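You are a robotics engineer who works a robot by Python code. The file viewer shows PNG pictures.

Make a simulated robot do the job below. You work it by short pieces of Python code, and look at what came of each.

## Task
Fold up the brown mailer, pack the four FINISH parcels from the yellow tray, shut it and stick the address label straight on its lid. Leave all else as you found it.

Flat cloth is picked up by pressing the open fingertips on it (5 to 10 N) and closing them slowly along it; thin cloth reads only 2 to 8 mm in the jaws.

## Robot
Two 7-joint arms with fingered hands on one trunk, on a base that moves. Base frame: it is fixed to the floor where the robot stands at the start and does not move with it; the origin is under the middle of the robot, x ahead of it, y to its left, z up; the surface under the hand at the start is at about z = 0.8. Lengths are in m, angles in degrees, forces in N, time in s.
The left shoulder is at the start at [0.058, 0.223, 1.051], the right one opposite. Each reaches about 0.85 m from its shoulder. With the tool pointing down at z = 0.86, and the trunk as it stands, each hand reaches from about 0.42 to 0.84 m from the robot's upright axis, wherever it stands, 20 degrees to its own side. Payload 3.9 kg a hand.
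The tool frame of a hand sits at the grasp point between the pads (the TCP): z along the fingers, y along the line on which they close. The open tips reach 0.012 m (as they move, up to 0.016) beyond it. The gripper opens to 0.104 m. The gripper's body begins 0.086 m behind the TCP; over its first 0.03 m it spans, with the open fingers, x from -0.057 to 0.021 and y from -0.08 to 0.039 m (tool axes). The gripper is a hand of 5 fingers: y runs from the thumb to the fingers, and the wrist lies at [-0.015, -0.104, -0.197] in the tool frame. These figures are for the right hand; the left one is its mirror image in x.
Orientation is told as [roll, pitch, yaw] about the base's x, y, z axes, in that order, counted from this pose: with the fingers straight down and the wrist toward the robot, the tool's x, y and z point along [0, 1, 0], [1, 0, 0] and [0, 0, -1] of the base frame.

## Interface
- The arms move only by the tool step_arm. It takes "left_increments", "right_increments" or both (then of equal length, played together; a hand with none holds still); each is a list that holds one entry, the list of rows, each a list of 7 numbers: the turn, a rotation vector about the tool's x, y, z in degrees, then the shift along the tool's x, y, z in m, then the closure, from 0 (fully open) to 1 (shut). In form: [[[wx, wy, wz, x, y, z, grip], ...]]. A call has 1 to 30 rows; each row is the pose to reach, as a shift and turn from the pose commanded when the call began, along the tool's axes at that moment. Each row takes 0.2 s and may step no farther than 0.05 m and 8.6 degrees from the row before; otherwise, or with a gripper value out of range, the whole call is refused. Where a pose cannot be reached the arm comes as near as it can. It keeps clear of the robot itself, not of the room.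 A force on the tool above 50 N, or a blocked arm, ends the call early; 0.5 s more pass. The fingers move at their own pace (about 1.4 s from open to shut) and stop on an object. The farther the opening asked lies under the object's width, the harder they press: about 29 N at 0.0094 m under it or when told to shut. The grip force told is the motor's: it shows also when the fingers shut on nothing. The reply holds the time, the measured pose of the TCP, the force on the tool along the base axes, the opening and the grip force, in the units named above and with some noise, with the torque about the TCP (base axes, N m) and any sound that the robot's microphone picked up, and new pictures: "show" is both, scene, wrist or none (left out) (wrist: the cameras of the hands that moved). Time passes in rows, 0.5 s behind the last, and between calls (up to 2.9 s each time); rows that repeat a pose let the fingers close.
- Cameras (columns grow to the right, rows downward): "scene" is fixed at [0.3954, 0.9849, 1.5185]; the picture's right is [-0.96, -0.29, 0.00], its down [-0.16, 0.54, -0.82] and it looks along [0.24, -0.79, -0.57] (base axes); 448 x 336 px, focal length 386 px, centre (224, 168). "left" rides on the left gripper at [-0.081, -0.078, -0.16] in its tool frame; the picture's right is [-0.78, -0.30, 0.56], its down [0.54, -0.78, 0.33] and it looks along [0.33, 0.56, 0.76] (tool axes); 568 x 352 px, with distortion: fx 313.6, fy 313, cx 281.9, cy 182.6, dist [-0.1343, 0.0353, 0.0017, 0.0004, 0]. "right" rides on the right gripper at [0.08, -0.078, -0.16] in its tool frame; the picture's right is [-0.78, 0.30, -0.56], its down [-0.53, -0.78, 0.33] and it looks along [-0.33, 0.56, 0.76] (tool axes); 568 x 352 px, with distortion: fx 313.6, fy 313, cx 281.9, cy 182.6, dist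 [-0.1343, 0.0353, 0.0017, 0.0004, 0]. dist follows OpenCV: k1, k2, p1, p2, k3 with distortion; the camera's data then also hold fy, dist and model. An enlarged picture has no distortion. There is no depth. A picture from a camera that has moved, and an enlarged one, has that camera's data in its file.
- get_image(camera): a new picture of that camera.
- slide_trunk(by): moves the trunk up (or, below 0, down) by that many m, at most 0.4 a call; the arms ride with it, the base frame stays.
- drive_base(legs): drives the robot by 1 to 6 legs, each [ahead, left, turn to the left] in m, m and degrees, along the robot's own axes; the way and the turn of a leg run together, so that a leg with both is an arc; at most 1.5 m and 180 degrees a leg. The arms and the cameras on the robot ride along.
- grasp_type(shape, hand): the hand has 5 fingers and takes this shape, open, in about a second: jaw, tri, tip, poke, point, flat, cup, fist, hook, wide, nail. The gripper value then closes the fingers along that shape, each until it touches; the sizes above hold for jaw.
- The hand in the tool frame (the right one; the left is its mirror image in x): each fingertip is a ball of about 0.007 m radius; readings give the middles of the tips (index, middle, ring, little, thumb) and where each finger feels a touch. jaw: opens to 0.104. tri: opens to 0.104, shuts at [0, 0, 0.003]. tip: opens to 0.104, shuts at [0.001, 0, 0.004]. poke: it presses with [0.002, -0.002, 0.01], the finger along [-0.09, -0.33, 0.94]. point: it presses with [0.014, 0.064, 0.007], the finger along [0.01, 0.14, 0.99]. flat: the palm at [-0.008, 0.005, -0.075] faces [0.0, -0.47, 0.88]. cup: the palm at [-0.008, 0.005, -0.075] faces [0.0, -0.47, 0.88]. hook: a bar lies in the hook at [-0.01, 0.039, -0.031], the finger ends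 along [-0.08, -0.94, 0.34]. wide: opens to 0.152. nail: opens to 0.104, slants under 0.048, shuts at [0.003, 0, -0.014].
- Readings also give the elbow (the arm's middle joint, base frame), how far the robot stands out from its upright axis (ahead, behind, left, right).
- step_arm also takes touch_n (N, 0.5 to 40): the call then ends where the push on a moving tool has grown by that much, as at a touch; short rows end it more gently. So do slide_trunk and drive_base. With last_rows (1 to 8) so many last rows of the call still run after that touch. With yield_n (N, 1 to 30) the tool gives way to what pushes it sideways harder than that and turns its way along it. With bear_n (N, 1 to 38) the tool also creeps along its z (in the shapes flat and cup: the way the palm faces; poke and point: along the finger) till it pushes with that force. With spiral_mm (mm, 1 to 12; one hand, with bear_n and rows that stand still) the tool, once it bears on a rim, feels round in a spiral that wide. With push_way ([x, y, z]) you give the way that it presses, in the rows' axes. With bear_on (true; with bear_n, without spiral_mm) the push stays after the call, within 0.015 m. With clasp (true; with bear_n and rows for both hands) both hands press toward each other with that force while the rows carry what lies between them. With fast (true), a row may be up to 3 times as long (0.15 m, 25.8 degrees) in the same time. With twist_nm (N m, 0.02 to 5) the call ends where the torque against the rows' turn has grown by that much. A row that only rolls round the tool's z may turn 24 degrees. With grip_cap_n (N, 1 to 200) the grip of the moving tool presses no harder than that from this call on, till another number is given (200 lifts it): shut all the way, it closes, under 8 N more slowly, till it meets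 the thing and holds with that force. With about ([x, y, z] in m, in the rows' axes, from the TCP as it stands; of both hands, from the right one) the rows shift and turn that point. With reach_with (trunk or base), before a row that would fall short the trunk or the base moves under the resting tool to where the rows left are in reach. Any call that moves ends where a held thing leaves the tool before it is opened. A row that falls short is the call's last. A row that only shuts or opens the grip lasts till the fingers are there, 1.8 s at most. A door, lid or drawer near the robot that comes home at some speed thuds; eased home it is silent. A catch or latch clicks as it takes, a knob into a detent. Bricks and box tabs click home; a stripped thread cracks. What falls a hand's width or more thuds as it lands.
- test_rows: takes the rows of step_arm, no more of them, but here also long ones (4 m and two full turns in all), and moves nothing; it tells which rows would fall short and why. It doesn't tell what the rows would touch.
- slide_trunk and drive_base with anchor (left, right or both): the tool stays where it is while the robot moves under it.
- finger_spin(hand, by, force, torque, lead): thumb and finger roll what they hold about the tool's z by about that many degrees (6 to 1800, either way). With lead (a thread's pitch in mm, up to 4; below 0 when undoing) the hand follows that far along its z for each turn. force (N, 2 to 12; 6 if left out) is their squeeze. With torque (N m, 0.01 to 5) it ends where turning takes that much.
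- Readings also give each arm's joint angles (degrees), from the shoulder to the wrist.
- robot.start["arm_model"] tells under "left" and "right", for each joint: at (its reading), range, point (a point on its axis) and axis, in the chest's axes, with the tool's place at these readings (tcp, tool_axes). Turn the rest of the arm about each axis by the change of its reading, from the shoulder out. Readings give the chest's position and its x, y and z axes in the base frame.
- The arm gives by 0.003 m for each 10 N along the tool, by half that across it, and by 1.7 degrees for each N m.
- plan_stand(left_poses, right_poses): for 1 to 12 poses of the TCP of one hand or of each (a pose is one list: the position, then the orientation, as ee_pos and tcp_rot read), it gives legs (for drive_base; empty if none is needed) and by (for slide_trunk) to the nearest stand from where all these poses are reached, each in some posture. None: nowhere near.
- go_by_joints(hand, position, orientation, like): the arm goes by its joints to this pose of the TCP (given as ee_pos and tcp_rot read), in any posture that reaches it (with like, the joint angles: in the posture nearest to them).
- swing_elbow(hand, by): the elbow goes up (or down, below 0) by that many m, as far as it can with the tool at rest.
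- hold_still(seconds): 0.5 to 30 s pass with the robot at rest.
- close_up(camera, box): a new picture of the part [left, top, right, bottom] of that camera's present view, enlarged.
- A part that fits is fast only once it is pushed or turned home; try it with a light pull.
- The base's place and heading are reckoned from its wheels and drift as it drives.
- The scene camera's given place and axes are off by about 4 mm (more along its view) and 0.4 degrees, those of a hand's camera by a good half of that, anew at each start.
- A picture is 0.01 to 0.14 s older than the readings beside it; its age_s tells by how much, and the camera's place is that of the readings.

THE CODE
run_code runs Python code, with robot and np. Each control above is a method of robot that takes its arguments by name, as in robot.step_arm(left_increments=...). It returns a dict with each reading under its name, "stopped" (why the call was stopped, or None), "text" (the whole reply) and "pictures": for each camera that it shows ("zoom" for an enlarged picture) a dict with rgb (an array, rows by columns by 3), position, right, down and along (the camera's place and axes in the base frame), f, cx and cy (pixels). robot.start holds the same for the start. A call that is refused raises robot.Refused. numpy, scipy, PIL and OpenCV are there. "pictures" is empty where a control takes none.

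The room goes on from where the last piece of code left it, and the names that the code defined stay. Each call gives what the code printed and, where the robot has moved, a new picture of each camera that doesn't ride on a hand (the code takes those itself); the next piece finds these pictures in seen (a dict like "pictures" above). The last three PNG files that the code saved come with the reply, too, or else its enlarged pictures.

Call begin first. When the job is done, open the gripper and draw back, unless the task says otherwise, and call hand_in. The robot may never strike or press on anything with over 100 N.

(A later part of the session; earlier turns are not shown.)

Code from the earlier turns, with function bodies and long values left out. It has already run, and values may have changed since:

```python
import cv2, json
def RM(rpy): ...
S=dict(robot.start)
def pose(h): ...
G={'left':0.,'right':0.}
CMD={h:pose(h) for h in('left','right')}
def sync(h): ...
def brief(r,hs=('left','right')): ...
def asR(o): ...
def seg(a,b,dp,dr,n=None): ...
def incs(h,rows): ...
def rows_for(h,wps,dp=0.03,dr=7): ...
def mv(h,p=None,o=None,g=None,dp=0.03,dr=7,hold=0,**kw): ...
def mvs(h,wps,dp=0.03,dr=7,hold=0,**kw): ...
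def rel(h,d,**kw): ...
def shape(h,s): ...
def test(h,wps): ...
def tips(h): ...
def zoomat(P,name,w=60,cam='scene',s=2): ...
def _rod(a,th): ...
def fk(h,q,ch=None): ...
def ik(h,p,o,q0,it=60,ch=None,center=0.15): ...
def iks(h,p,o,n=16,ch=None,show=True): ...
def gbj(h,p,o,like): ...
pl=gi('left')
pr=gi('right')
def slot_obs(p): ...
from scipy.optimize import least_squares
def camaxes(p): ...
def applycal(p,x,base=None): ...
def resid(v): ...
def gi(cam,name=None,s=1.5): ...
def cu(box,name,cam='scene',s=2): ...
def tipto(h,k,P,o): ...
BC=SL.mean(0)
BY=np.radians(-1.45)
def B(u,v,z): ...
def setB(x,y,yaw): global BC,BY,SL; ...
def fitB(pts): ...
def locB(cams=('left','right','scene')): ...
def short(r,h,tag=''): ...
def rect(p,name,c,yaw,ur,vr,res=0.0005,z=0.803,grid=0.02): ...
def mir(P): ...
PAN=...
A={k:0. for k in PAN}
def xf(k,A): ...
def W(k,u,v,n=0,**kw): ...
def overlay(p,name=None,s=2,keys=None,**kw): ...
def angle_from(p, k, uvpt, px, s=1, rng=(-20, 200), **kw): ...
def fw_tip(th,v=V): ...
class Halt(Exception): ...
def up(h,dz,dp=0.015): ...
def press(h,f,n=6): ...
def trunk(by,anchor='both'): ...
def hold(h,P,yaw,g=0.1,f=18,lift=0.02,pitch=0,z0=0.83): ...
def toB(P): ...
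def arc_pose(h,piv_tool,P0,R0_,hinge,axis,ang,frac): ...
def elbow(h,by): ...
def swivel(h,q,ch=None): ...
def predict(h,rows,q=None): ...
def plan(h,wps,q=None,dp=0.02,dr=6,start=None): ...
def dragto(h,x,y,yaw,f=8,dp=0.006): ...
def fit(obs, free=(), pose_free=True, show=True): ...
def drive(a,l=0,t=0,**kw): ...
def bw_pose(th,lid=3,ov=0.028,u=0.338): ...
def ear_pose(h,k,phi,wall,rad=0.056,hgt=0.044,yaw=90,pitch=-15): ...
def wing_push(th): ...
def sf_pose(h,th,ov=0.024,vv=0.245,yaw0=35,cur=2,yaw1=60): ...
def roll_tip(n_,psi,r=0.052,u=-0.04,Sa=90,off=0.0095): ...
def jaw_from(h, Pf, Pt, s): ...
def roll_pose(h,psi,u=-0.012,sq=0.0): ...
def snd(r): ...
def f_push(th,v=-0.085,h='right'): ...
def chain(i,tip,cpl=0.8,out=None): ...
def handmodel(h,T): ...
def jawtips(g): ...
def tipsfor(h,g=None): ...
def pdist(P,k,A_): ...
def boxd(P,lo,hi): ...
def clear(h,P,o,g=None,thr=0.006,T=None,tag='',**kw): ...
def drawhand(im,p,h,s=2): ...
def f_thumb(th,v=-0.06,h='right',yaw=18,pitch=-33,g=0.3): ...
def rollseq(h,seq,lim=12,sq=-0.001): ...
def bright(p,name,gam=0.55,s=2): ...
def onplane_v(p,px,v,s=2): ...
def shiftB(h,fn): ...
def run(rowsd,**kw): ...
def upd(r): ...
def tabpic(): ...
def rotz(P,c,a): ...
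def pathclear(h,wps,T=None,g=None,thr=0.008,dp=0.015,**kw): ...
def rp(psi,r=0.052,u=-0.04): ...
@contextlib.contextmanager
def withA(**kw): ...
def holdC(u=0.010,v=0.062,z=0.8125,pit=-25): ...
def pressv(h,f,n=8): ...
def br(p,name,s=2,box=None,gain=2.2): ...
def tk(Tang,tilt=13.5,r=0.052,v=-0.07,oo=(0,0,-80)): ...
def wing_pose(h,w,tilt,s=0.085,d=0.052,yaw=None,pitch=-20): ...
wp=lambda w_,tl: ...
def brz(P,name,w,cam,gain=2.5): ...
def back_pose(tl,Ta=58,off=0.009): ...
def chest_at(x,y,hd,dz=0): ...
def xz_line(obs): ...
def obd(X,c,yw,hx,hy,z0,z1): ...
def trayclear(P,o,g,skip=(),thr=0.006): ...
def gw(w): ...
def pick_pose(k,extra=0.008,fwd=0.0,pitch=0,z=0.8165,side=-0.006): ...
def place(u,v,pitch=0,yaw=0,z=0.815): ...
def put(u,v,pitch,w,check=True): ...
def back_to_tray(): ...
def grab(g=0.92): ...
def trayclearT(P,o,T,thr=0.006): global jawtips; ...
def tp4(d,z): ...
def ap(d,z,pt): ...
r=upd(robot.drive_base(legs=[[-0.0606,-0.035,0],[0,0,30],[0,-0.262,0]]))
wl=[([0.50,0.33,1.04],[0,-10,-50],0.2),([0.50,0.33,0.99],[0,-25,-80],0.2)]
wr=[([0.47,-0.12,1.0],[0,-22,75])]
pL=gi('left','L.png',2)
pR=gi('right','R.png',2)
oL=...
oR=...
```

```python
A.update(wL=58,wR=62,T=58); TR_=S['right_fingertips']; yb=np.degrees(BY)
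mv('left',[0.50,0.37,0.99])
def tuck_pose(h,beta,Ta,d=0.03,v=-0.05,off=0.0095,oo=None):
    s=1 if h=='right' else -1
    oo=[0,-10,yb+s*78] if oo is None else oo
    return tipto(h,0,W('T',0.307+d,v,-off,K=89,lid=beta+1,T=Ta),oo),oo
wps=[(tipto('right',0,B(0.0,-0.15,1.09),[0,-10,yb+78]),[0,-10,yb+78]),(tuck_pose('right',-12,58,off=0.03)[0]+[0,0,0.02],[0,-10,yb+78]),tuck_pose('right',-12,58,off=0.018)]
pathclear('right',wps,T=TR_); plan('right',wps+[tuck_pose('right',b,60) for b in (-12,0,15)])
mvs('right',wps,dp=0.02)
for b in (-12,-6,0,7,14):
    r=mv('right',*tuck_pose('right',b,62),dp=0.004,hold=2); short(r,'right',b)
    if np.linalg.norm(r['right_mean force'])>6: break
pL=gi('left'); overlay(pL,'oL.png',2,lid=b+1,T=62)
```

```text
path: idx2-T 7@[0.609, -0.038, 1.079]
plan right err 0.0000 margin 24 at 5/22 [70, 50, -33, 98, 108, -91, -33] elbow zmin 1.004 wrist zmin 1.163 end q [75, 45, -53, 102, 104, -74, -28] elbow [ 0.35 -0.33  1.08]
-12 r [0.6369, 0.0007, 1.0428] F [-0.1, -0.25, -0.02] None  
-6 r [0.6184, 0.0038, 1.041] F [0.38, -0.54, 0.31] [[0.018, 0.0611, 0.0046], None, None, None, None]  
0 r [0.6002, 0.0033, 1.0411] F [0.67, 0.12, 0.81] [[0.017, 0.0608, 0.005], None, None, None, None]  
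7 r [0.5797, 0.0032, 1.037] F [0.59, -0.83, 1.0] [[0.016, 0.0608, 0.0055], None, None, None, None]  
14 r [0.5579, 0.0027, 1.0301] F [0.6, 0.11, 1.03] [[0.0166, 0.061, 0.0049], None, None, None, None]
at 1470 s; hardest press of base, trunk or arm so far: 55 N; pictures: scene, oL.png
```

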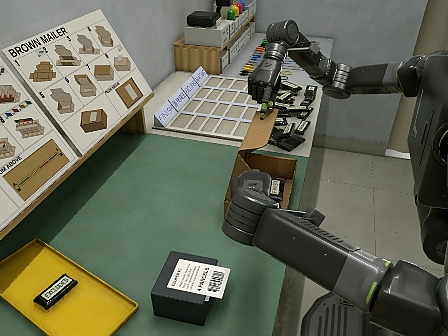

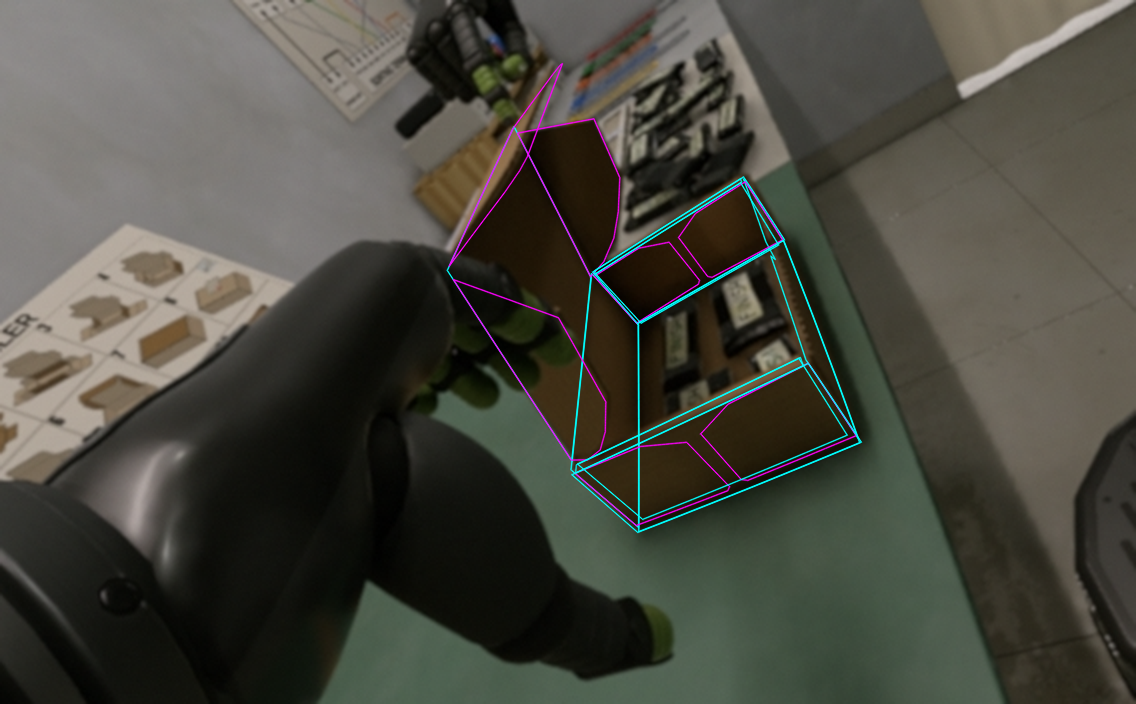

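```python
A.update(lid=15,T=62)
def two_tip(h,Pf,Pt,o0,roll=0):
    mx=np.array([-1 if h=='left' else 1,1,1])
    def f(x):
        T=jawtips(x[0])*mx; R=RM([roll,x[1],x[2]]); return (R@(T[0]-T[4])-(Pf-Pt))*1000
    s=least_squares(f,[0.3,o0[1],o0[2]],bounds=([0,-90,-200],[1,90,200])); x=s.x; oo=[roll,x[1],x[2]]
    if np.abs(s.fun).max()>1: print('two_tip res',s.fun.round(1))
    return Pt-RM(oo)@(jawtips(x[0])*mx)[4],oo,float(x[0])
def corner(beta,w,Ta=64,lift=0.0,df=0.022,s=0.113,d=0.04,vf=0.06):
    kw=dict(K=89,lid=beta+1,T=Ta,wL=w)
    return two_tip('left',W('T',0.307+df,vf,-0.0095,**kw)+[0,0,lift],W('wL',0.153+s,0.1125+d,-0.0095,**kw)+[0,0,lift],[0,-40,-80])
def rwing(beta,w,s=0.10,d=0.045):
    oo=[0,-20,yb+75]; return tipto('right',0,W('wR',0.153+s,-(0.1125+d),-0.0095,K=89,lid=beta+1,wR=w),oo),oo
for b,w,lf in ((14,45,0.012),(14,50,0),(14,93,0),(25,93,0),(40,93,0),(55,93,0)):
    P_,o_2,g_=corner(b,w,lift=lf)
    with withA(lid=b+1,wL=max(w,58),wR=93,T=64):
        clear('left',P_,o_2,g_,thr=0.006,tag='L %d %d %s %s g%.2f'%(b,w,P_.round(3),np.round(o_2),g_))
        if w>90: clear('right',*rwing(b,93),T=TR_,thr=0.006,tag='     R')
elbow('left',-0.12)
o=plan('left',[corner(14,45,lift=0.03),corner(14,50),corner(14,93),corner(35,93),corner(55,93)]); print([x[0].round().astype(int).tolist() for x in o[::4]])
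plan('right',[rwing(14,45),rwing(14,93),rwing(35,93),rwing(55,93)]);
```

```text
L 14 45 [0.566 0.219 1.024] [  0. -34. -90.] g0.11 clear
L 14 50 [0.564 0.218 1.011] [  0. -35. -88.] g0.13 idx2-T 0, mid2-T 4, thb2-wL 5
L 14 93 [0.556 0.206 1.01 ] [  0. -47. -73.] g0.30 thb2-wL 0, idx2-T 0, mid2-T 4
     R idx2-wR -0
L 25 93 [0.533 0.205 0.996] [  0. -48. -85.] g0.30 thb2-wL 0, idx2-T 0, mid2-T 1, mid2-lid 4
     R idx2-wR -0
L 40 93 [0.506 0.204 0.97 ] [   0.  -45. -100.] g0.30 mid2-T -3, thb2-wL 0, mid2-lid 0, idx2-T 0, rng2-lid 3, rng2-T 4
     R idx2-wR -0, idx1-wR 6
L 55 93 [0.486 0.202 0.937] [   0.  -39. -113.] g0.30 mid2-T -7, rng2-lid -4, rng2-T -1, mid2-lid -1, thb2-wL 0, idx2-T 0
     R idx2-wR 0, idx1-wR 6
elbow left [0.2109, 0.6274, 1.0116] [27.8, 62.4, -8.1, 105.8, 120.9, -77.2, -54.6] None
plan left err 0.0000 margin 23 at 22/23 [40, 31, -26, 92, 119, -92, -68] elbow zmin 0.911 wrist zmin 1.024 end q [40, 31, -26, 92, 119, -92, -68] elbow [0.32 0.5  0.93]
[[31, 60, -10, 106, 119, -78, -53], [44, 48, -19, 102, 115, -79, -48], [53, 37, -25, 94, 113, -79, -48], [39, 38, -19, 104, 109, -66, -48], [31, 35, -14, 105, 113, -68, -54], [36, 31, -20, 95, 118, -86, -64]]
plan right err 0.0000 margin 31 at 0/14 [62, 40, -35, 102, 95, -84, -29] elbow zmin 0.973 wrist zmin 1.024 end q [29, 55, -28, 108, 103, -62, -52] elbow [ 0.22 -0.37  0.97]
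at 1472 s; hardest press of base, trunk or arm so far: 55 N; pictures: scene
```

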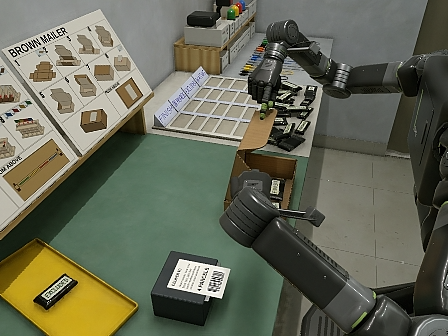

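```python
P_,o_2,g_=corner(14,45,lift=0.02)
mvs('left',[(P_+[0,0.06,0.015],o_2,g_),(P_,o_2,g_)],dp=0.015,dr=4)
r=mv('left',*corner(14,50,Ta=66),dp=0.003,hold=2); short(r,'left'); print(r['right_mean force'])
oo=[0,-20,yb+75]
wps=[(pose('right')[0]+[0,0,0.015],),(tipto('right',0,B(0.015,-0.165,1.04),oo),oo),rwing(14,42)]
pathclear('right',wps,T=TR_,thr=0.005)
r=mvs('right',wps,dp=0.012,hold=2); print(r['left_mean force'],r['left_touch'])
pR=gi('right'); overlay(pR,'oR.png',2); pL=gi('left'); overlay(pL,'oL.png',2)
```

```text
l [0.5637, 0.218, 1.0124] F [0.03, 0.45, 0.71] [[-0.0076, 0.0506, 0.0088], None, None, None, None]  
[0.4, 0.67, 1.47]
path: clear
[0.18, 0.09, 2.2] [[-0.0072, 0.0495, 0.009], None, None, None, None]
at 1485 s; hardest press of base, trunk or arm so far: 55 N; pictures: scene, oR.png, oL.png
```

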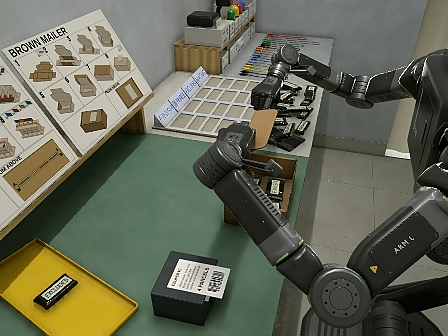

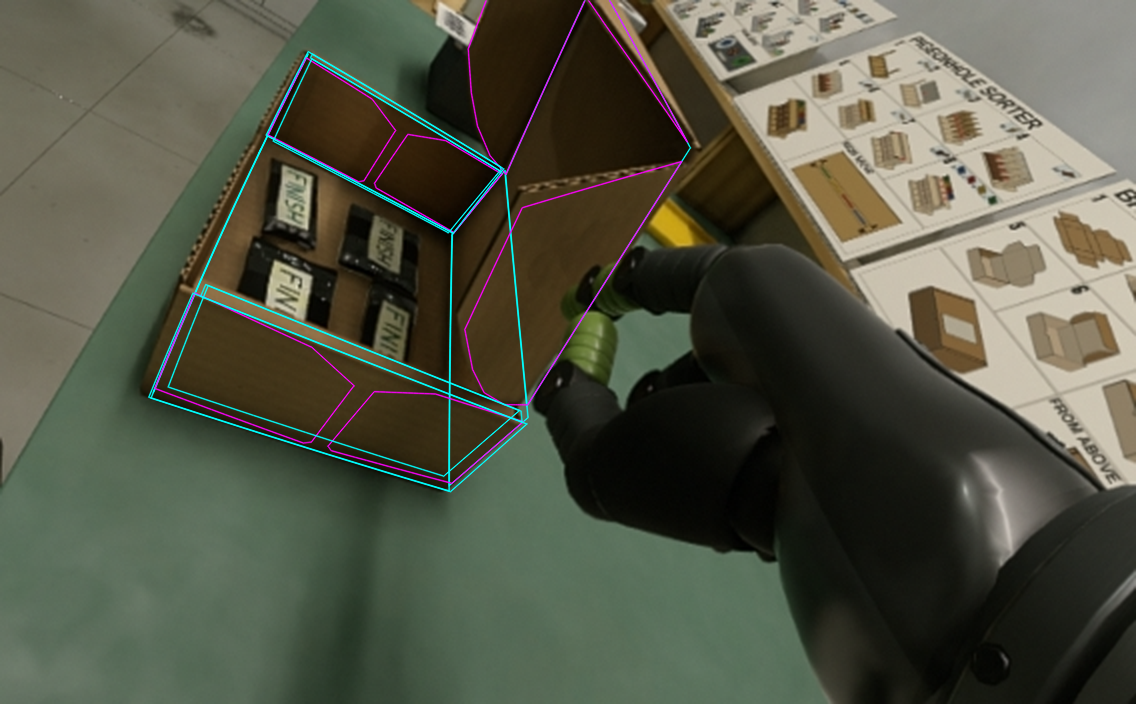

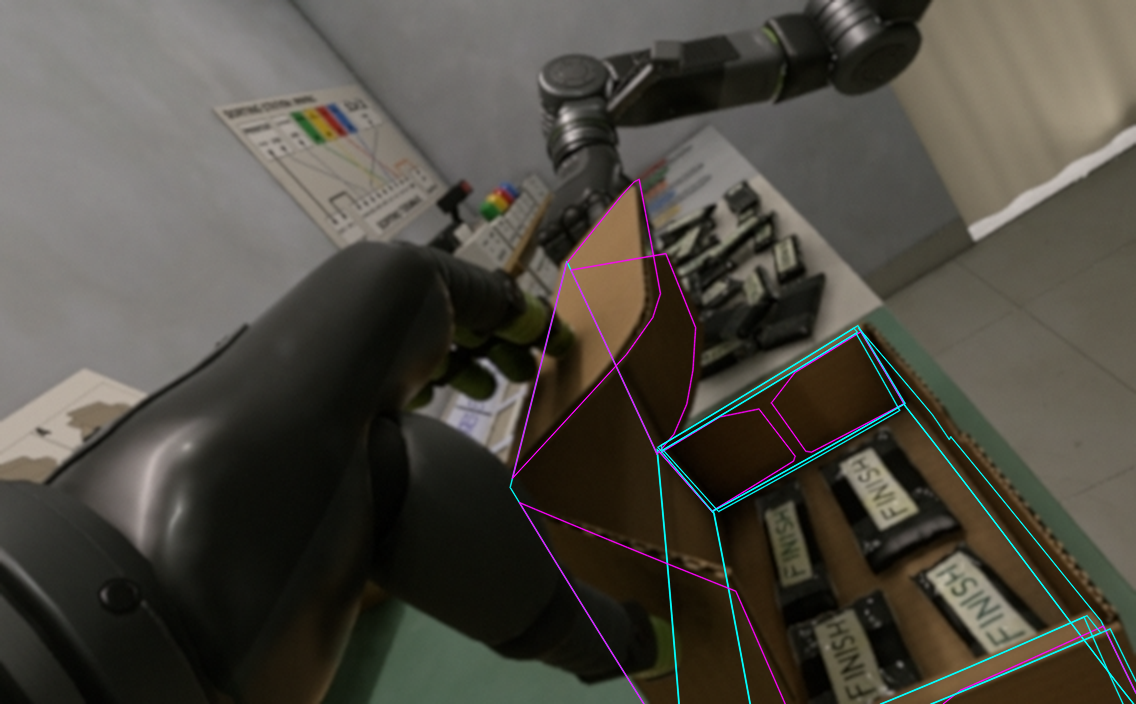

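```python
def both(wl,wr,n=5,hold=2,**kw):
    out={}
    for h,w in (('left',wl),('right',wr)):
        w=list(w)+[None]*(3-len(w)); a=(CMD[h][0],CMD[h][1],G[h]); b=(np.array(w[0],float),asR(w[1]) if w[1] is not None else a[1],a[2] if w[2] is None else w[2])
        rv=cv2.Rodrigues(b[1]@a[1].T)[0].ravel()
        rows=[(a[0]+(b[0]-a[0])*t,cv2.Rodrigues(rv*t)[0]@a[1],a[2]+(b[2]-a[2])*t) for t in np.linspace(0,1,n+1)[1:]]
        out[h]=rows+[rows[-1]]*hold
    r=run(out,**kw); short(r,'left'); short(r,'right'); return r
for w in (62,75,91):
    r=both(corner(14,w,Ta=66),rwing(14,w))
pR=gi('right'); overlay(pR,'oR.png',2,wL=91,wR=91); pL=gi('left'); overlay(pL,'oL.png',2,wL=91,wR=91)
```

```text
l [0.5613, 0.2136, 1.0114] F [0.53, 0.14, 1.85] [[-0.0074, 0.0473, 0.008], None, None, None, [-0.0039, -0.0468, 0.0066]]  
 r [0.5611, -0.0861, 0.9432] F [-0.34, -0.3, -0.15] None  
 l [0.558, 0.2103, 1.0107] F [-0.28, 0.27, 2.04] [[-0.007, 0.0438, 0.0077], None, None, None, [-0.0015, -0.0391, 0.008]]  
 r [0.5562, -0.0819, 0.941] F [0.37, -0.48, 0.19] [[0.0189, 0.0684, 0.0047], None, None, None, None]  
 l [0.5548, 0.206, 1.011] F [0.14, 1.5, 1.47] [[-0.0078, 0.0415, 0.0083], None, None, None, [-0.0007, -0.0361, 0.0078]]  
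 r [0.552, -0.0707, 0.94] F [0.69, -1.02, 0.19] [[0.0179, 0.068, 0.0059], None, None, None, None]
at 1490 s; hardest press of base, trunk or arm so far: 55 N; pictures: scene, oR.png, oL.png
```

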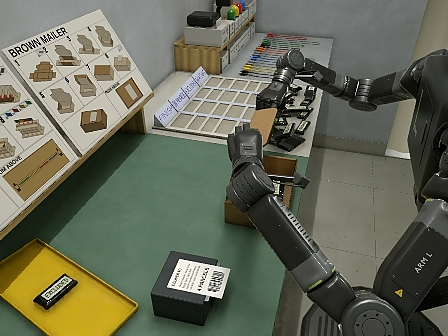

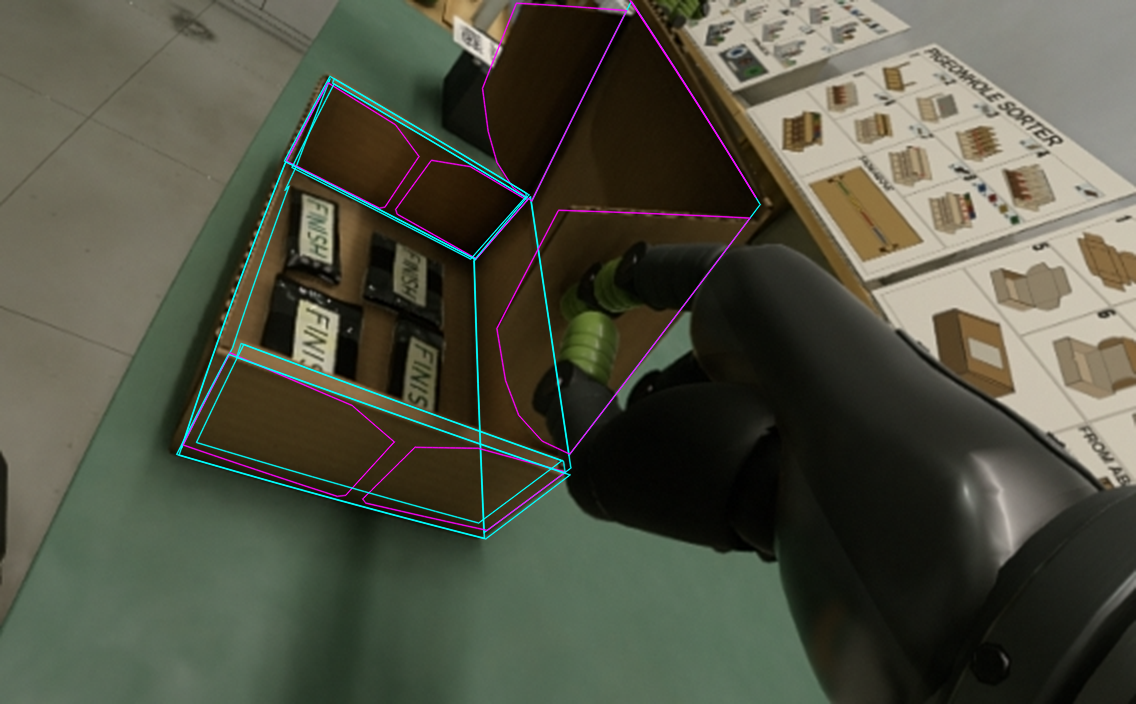

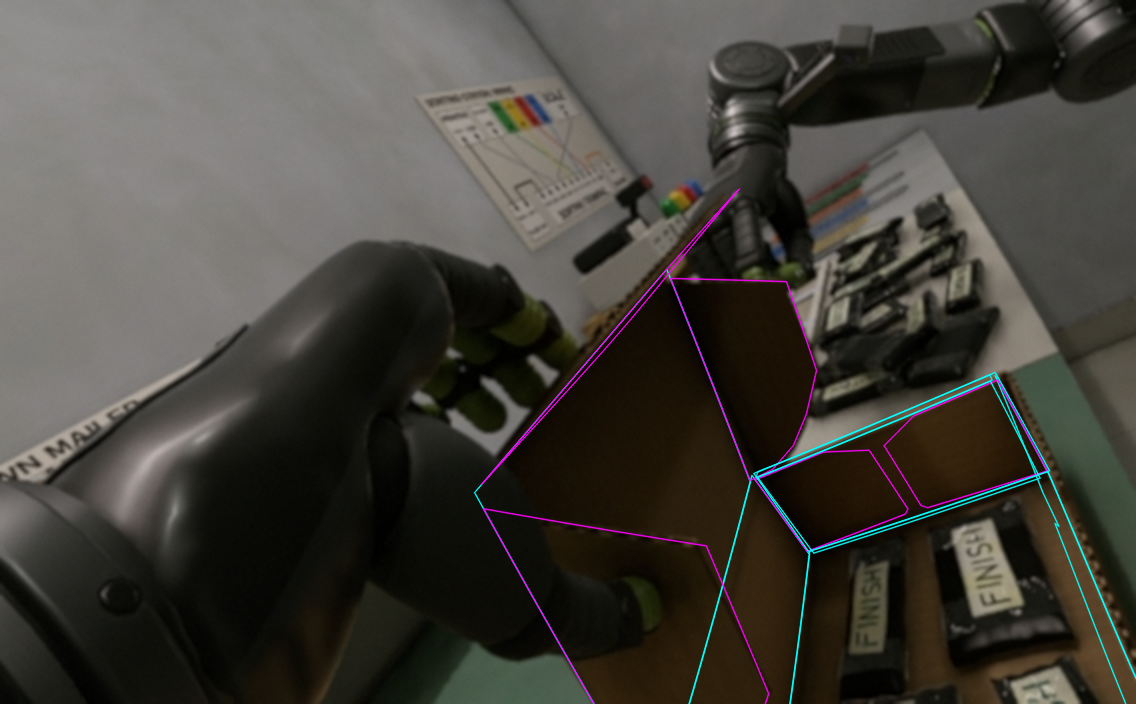

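```python
import inspect
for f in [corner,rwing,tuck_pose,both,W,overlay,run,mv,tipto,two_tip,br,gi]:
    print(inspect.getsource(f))
print(A,BC,BY)
```

```text
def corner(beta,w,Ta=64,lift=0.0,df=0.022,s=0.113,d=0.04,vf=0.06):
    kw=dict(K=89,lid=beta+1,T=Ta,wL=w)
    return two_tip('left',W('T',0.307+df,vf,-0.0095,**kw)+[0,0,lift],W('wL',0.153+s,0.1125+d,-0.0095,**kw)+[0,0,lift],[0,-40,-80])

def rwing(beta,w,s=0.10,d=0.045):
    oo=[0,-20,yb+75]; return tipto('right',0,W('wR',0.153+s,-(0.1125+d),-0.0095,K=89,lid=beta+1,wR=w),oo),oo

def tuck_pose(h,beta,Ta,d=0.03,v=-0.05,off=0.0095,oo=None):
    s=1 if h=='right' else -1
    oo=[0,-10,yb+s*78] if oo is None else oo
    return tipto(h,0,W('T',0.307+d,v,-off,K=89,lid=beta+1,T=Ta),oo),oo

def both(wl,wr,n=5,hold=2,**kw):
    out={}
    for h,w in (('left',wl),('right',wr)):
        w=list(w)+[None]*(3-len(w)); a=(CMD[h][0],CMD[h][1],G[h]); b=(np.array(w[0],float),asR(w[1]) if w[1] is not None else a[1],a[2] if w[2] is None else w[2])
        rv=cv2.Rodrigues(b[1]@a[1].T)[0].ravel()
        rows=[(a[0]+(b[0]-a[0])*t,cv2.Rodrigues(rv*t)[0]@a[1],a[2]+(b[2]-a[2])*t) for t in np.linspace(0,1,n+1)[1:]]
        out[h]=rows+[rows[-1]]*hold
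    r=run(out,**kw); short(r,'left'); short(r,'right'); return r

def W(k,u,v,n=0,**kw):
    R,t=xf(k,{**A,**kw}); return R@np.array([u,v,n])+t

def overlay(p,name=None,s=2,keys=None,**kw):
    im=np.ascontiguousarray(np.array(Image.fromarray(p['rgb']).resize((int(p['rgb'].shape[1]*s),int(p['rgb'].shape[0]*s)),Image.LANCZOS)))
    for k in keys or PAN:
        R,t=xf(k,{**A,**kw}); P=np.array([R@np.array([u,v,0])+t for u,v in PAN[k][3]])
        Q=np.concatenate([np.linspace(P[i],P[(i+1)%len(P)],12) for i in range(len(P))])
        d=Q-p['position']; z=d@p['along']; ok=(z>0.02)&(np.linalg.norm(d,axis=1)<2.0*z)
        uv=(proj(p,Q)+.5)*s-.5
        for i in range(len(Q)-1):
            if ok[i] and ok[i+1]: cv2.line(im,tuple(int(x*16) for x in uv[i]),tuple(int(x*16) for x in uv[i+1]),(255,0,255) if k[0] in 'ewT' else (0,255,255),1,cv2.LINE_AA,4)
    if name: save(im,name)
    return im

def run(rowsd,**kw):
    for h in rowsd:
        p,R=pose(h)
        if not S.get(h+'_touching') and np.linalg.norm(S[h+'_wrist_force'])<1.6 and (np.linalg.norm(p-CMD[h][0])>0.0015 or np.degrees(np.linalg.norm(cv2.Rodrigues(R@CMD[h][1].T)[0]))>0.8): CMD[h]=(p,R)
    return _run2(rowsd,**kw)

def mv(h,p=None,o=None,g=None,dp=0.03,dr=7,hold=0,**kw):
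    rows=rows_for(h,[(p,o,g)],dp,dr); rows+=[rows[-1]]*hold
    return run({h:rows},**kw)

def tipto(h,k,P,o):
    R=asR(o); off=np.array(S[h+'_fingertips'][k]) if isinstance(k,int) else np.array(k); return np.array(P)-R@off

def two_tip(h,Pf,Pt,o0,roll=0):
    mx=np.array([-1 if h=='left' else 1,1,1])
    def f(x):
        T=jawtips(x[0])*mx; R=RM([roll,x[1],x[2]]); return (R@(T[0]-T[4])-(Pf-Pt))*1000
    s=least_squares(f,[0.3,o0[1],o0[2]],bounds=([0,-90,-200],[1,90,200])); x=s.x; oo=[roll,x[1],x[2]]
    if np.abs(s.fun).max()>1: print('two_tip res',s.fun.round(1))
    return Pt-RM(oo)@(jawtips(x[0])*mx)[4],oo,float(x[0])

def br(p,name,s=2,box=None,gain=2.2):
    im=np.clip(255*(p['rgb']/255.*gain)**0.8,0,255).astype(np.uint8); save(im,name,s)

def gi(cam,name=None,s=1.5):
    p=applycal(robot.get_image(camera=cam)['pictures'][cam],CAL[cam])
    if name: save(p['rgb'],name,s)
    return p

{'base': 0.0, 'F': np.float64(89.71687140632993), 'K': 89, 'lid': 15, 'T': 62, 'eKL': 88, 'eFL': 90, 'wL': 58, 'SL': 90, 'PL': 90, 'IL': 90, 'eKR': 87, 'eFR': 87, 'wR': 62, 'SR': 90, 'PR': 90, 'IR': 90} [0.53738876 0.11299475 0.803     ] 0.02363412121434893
at 1490 s; hardest press of base, trunk or arm so far: 55 N; pictures: none, as the robot has not moved
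```

```python
r=hold(0.5); short(r,'left'); short(r,'right')
ps=gi('scene'); zoomat(B(0.03,0,0.12),'a.png',90,'scene')
pl=gi('left'); pr=gi('right')
overlay(pl,'b.png',2,wL=91,wR=91); overlay(pr,'c.png',2,wL=91,wR=91)
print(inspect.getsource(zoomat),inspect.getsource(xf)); print({k:v[:3] for k,v in PAN.items()}); print(PAN['wL'],PAN['T'],PAN['lid'])
```

```text
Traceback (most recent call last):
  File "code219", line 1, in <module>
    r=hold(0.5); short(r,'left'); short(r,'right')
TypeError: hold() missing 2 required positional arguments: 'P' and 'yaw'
at 1490 s; hardest press of base, trunk or arm so far: 55 N; pictures: none, as the robot has not moved
```

```python
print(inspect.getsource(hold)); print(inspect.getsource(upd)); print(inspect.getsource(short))
r=robot.hold_still(seconds=0.5); upd(r); short(r,'left'); short(r,'right')
ps=gi('scene'); zoomat(B(0.03,0,0.12),'a.png',90,'scene')
pl=gi('left'); pr=gi('right')
overlay(pl,'b.png',2,wL=91,wR=91); overlay(pr,'c.png',2,wL=91,wR=91)
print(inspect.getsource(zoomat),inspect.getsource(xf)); print({k:v[:3] for k,v in PAN.items()}); print(PAN['wL'],PAN['T'],PAN['lid'])
```

```text
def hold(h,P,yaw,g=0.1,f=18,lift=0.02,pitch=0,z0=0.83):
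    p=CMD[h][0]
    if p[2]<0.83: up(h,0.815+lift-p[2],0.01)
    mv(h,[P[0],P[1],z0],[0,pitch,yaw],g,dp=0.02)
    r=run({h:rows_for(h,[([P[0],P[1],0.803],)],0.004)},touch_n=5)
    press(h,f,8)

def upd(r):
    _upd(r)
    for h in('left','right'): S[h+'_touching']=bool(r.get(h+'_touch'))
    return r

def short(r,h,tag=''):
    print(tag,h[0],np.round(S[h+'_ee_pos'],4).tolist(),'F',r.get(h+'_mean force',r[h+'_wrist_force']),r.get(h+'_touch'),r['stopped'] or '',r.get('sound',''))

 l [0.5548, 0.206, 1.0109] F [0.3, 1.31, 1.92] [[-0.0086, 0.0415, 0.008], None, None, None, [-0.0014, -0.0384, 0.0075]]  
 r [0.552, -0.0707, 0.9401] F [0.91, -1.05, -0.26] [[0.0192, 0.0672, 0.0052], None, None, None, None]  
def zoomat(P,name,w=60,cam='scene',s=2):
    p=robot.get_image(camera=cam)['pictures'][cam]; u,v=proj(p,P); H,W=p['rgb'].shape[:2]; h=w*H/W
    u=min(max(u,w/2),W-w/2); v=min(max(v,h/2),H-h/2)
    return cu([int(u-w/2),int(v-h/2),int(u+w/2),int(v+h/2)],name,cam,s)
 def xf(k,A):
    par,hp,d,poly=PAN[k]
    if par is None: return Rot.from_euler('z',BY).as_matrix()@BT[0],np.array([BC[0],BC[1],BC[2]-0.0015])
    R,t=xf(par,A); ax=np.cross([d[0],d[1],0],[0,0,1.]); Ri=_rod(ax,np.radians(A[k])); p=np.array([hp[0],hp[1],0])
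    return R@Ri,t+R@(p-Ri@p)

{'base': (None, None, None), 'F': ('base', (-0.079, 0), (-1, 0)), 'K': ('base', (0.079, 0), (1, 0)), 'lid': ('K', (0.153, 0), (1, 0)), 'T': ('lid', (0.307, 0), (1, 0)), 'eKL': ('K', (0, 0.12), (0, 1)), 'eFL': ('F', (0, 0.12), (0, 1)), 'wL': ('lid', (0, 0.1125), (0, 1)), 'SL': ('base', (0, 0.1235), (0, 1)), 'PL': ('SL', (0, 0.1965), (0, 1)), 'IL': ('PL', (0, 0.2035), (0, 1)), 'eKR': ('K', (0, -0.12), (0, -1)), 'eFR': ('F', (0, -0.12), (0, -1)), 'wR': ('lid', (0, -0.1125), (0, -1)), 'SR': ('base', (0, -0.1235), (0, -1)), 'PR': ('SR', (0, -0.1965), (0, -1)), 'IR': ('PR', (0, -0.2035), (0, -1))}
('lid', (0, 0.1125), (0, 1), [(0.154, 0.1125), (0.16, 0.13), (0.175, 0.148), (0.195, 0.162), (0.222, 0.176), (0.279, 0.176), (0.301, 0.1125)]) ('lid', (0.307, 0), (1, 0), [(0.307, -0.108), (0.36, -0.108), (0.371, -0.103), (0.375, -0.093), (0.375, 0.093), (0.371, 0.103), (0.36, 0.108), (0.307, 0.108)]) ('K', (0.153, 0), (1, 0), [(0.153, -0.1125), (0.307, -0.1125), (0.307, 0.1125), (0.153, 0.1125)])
at 1491 s; hardest press of base, trunk or arm so far: 55 N; pictures: scene, a.png, b.png, c.png
```

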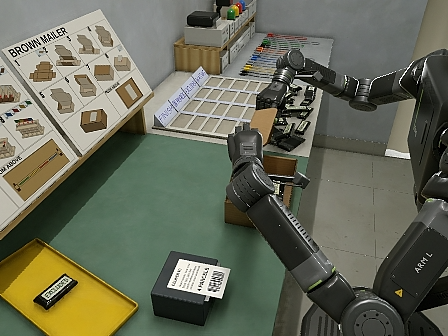

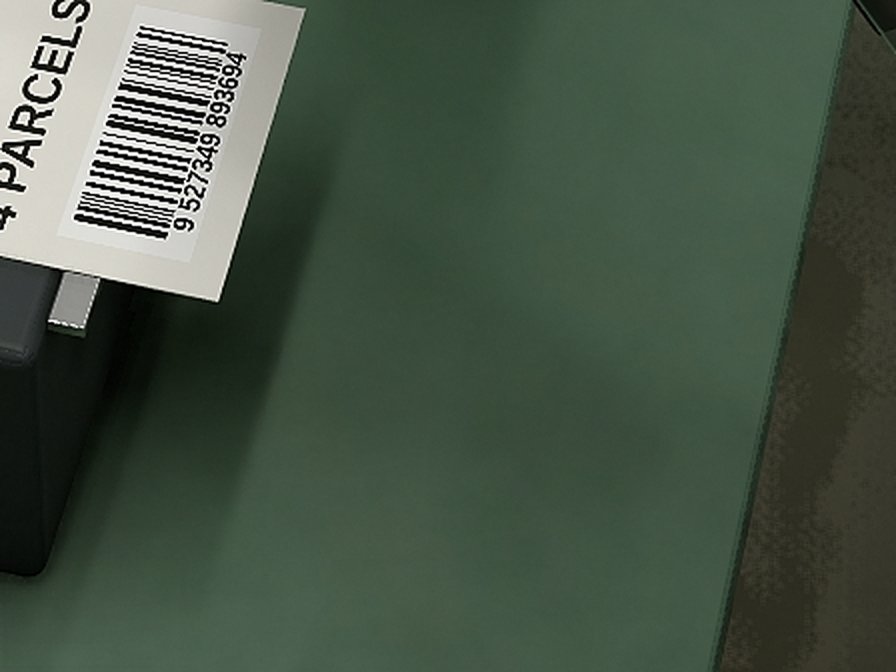

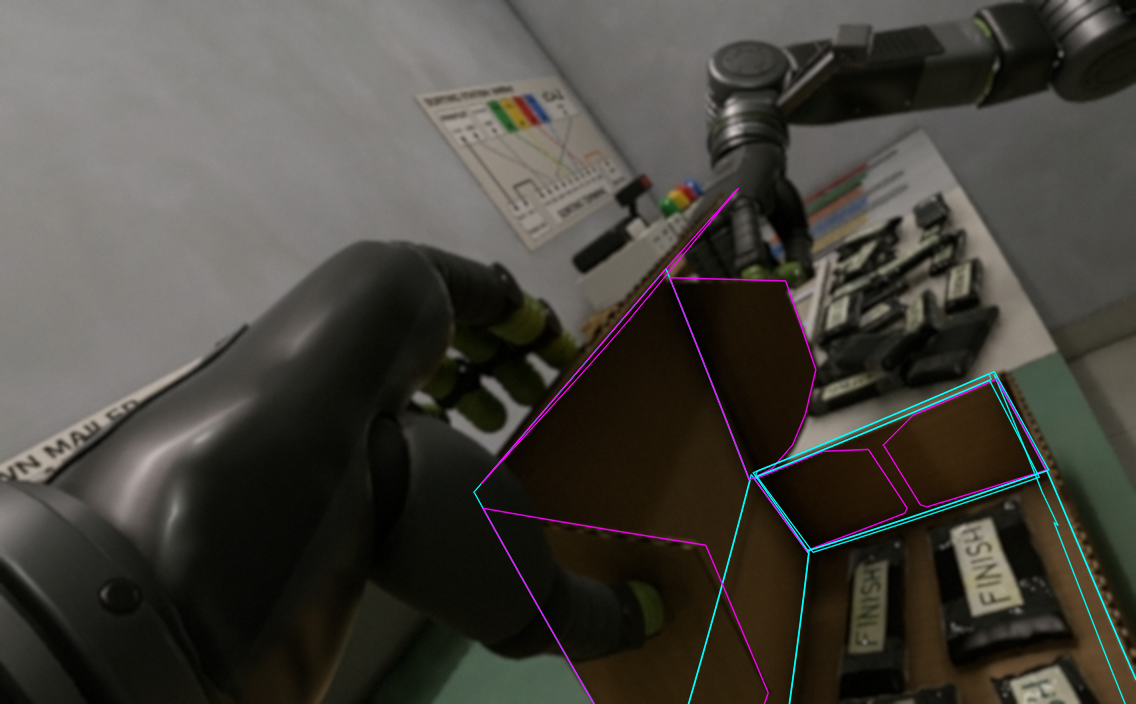

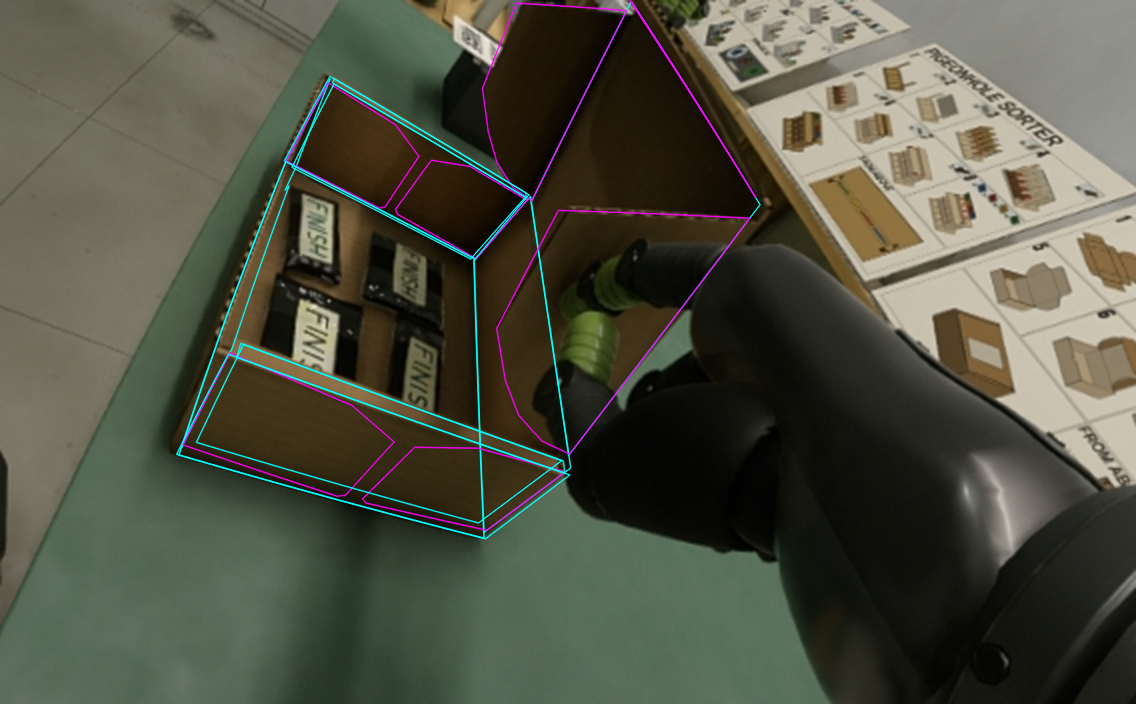

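```python
for b in (18,21,25):
    r=both(corner(b,92,Ta=66,df=0.02),rwing(b,92),n=4,hold=2)
    if r['stopped']: break
A['lid']=b+1
pl=gi('left'); pr=gi('right')
overlay(pl,'b.png',2,wL=92,wR=92); overlay(pr,'c.png',2,wL=92,wR=92)
```

```text
l [0.5483, 0.205, 1.0049] F [0.31, 1.64, 2.44] [[-0.0078, 0.0434, 0.0068], [0.01, 0.0382, 0.0063], None, None, [0.0004, -0.0377, 0.0083]]  
 r [0.5474, -0.0692, 0.9347] F [-0.02, -1.02, -0.31] [[0.0187, 0.069, 0.0052], None, None, None, None]  
 l [0.5413, 0.2058, 1.0027] F [0.45, 2.01, 3.13] [[-0.0072, 0.0427, 0.0081], [0.009, 0.0399, 0.0093], None, None, [-0.0003, -0.0376, 0.0089]]  
 r [0.5419, -0.0686, 0.9319] F [-0.23, -0.97, 0.33] [[0.0191, 0.0679, 0.005], None, None, None, None]  
 l [0.5338, 0.2063, 0.9979] F [-0.41, 2.5, 4.25] [[-0.0057, 0.0393, 0.0082], [0.009, 0.0399, 0.009], None, None, [0.0002, -0.0385, 0.0079]]  
 r [0.5361, -0.0701, 0.9265] F [0.14, -1.44, -0.04] [[0.0187, 0.0675, 0.0049], None, None, None, None]
at 1496 s; hardest press of base, trunk or arm so far: 55 N; pictures: scene, b.png, c.png
```

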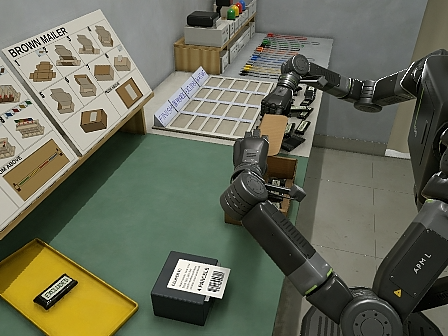

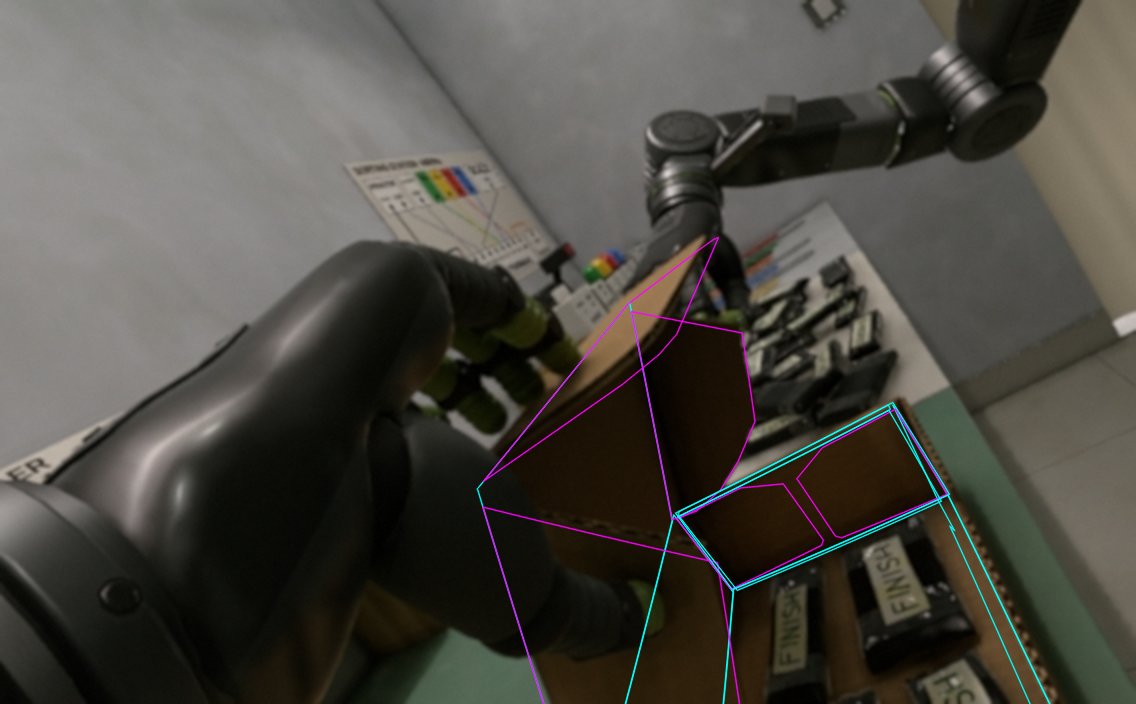

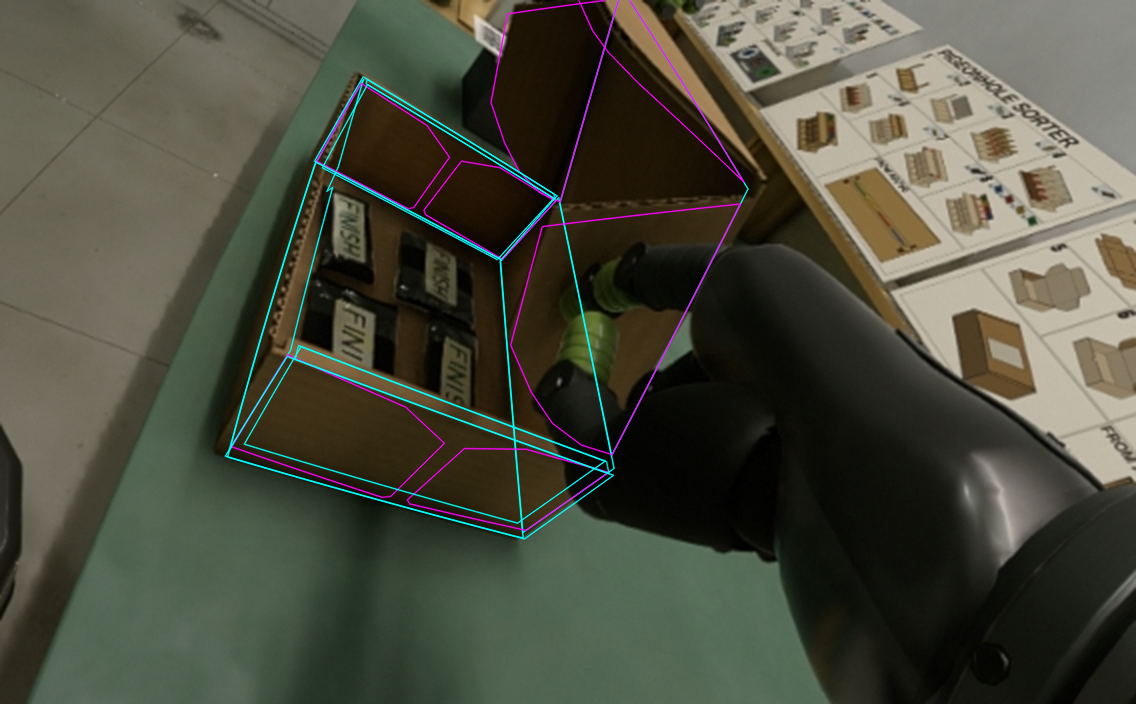

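```python
brz(B(0.055,0.115,0.88),'a.png',110,'right',2.2); brz(B(0.055,-0.115,0.88),'b.png',110,'left',2.2); brz(B(0.055,-0.115,0.88),'c.png',140,'right',2.2)
```

```text
at 1496 s; hardest press of base, trunk or arm so far: 55 N; pictures: a.png, b.png, c.png
```

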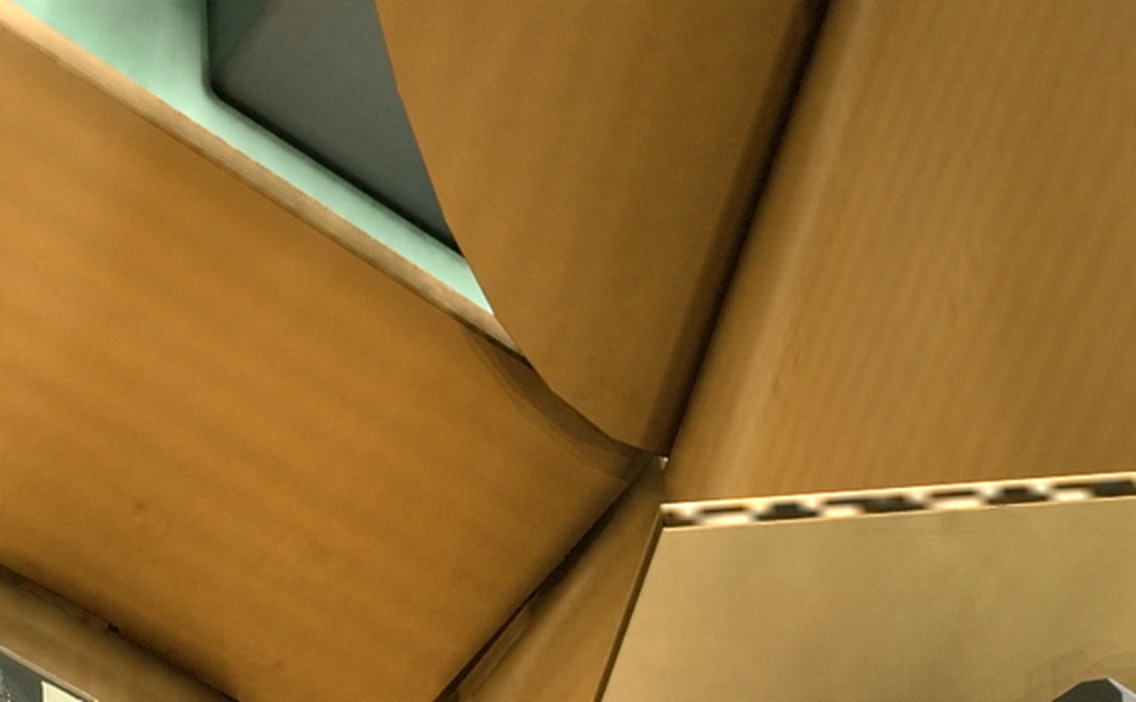

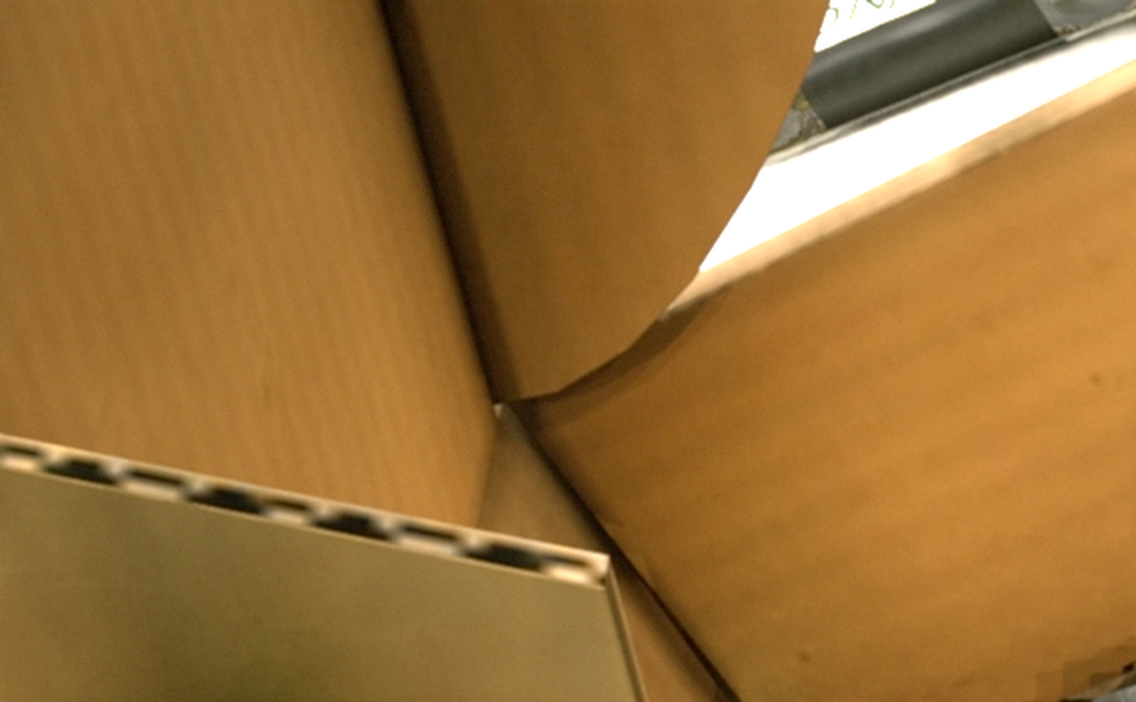

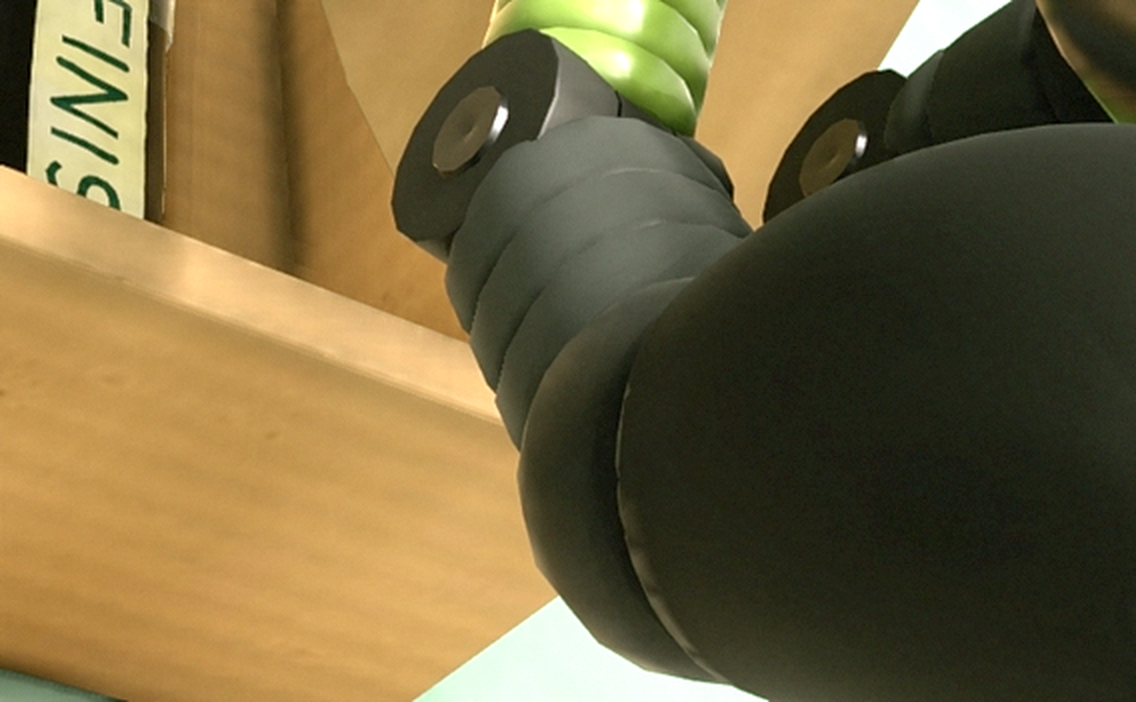

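```python
for b,df in ((30,0.017),(35,0.014),(40,0.012)):
    r=both(corner(b,92,Ta=66,df=df),rwing(b,92),n=4,hold=2)
    if r['stopped']: break
A['lid']=b-2
pl=gi('left'); pr=gi('right')
overlay(pl,'b.png',2,wL=92,wR=92,T=70); overlay(pr,'c.png',2,wL=92,wR=92,T=70)
print(np.round(tips('right'),3))
```

```text
l [0.5252, 0.2058, 0.9911] F [-0.99, 3.04, 5.18] [[-0.0063, 0.0396, 0.008], [0.0125, 0.0412, 0.0094], None, None, [0.0001, -0.0398, 0.008]]  
 r [0.5319, -0.0703, 0.9181] F [-0.26, -0.78, 0.12] [[0.0177, 0.068, 0.0055], None, None, None, None]  
 l [0.5168, 0.204, 0.9851] F [-1.89, 3.08, 6.35] [[-0.0064, 0.041, 0.0071], [0.0131, 0.0441, 0.009], None, None, [-0.0001, -0.0414, 0.008]]  
 r [0.5261, -0.0678, 0.9089] F [0.33, -1.1, 0.01] [[0.0184, 0.0674, 0.0047], None, None, None, None]  
 l [0.5101, 0.2044, 0.974] F [-1.83, 1.96, 5.51] [[-0.0058, 0.0385, 0.0086], [0.0118, 0.0431, 0.01], None, None, [0.0007, -0.0371, 0.0084]]  
 r [0.5208, -0.0701, 0.9008] F [0.38, -0.91, -0.18] [[0.0176, 0.0683, 0.0053], None, None, None, None]  
[[ 0.521 -0.01   0.921]
 [ 0.524 -0.098  0.952]
 [ 0.536 -0.106  0.956]
 [ 0.549 -0.11   0.96 ]
 [ 0.508 -0.047  0.937]]
at 1501 s; hardest press of base, trunk or arm so far: 55 N; pictures: scene, b.png, c.png
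```

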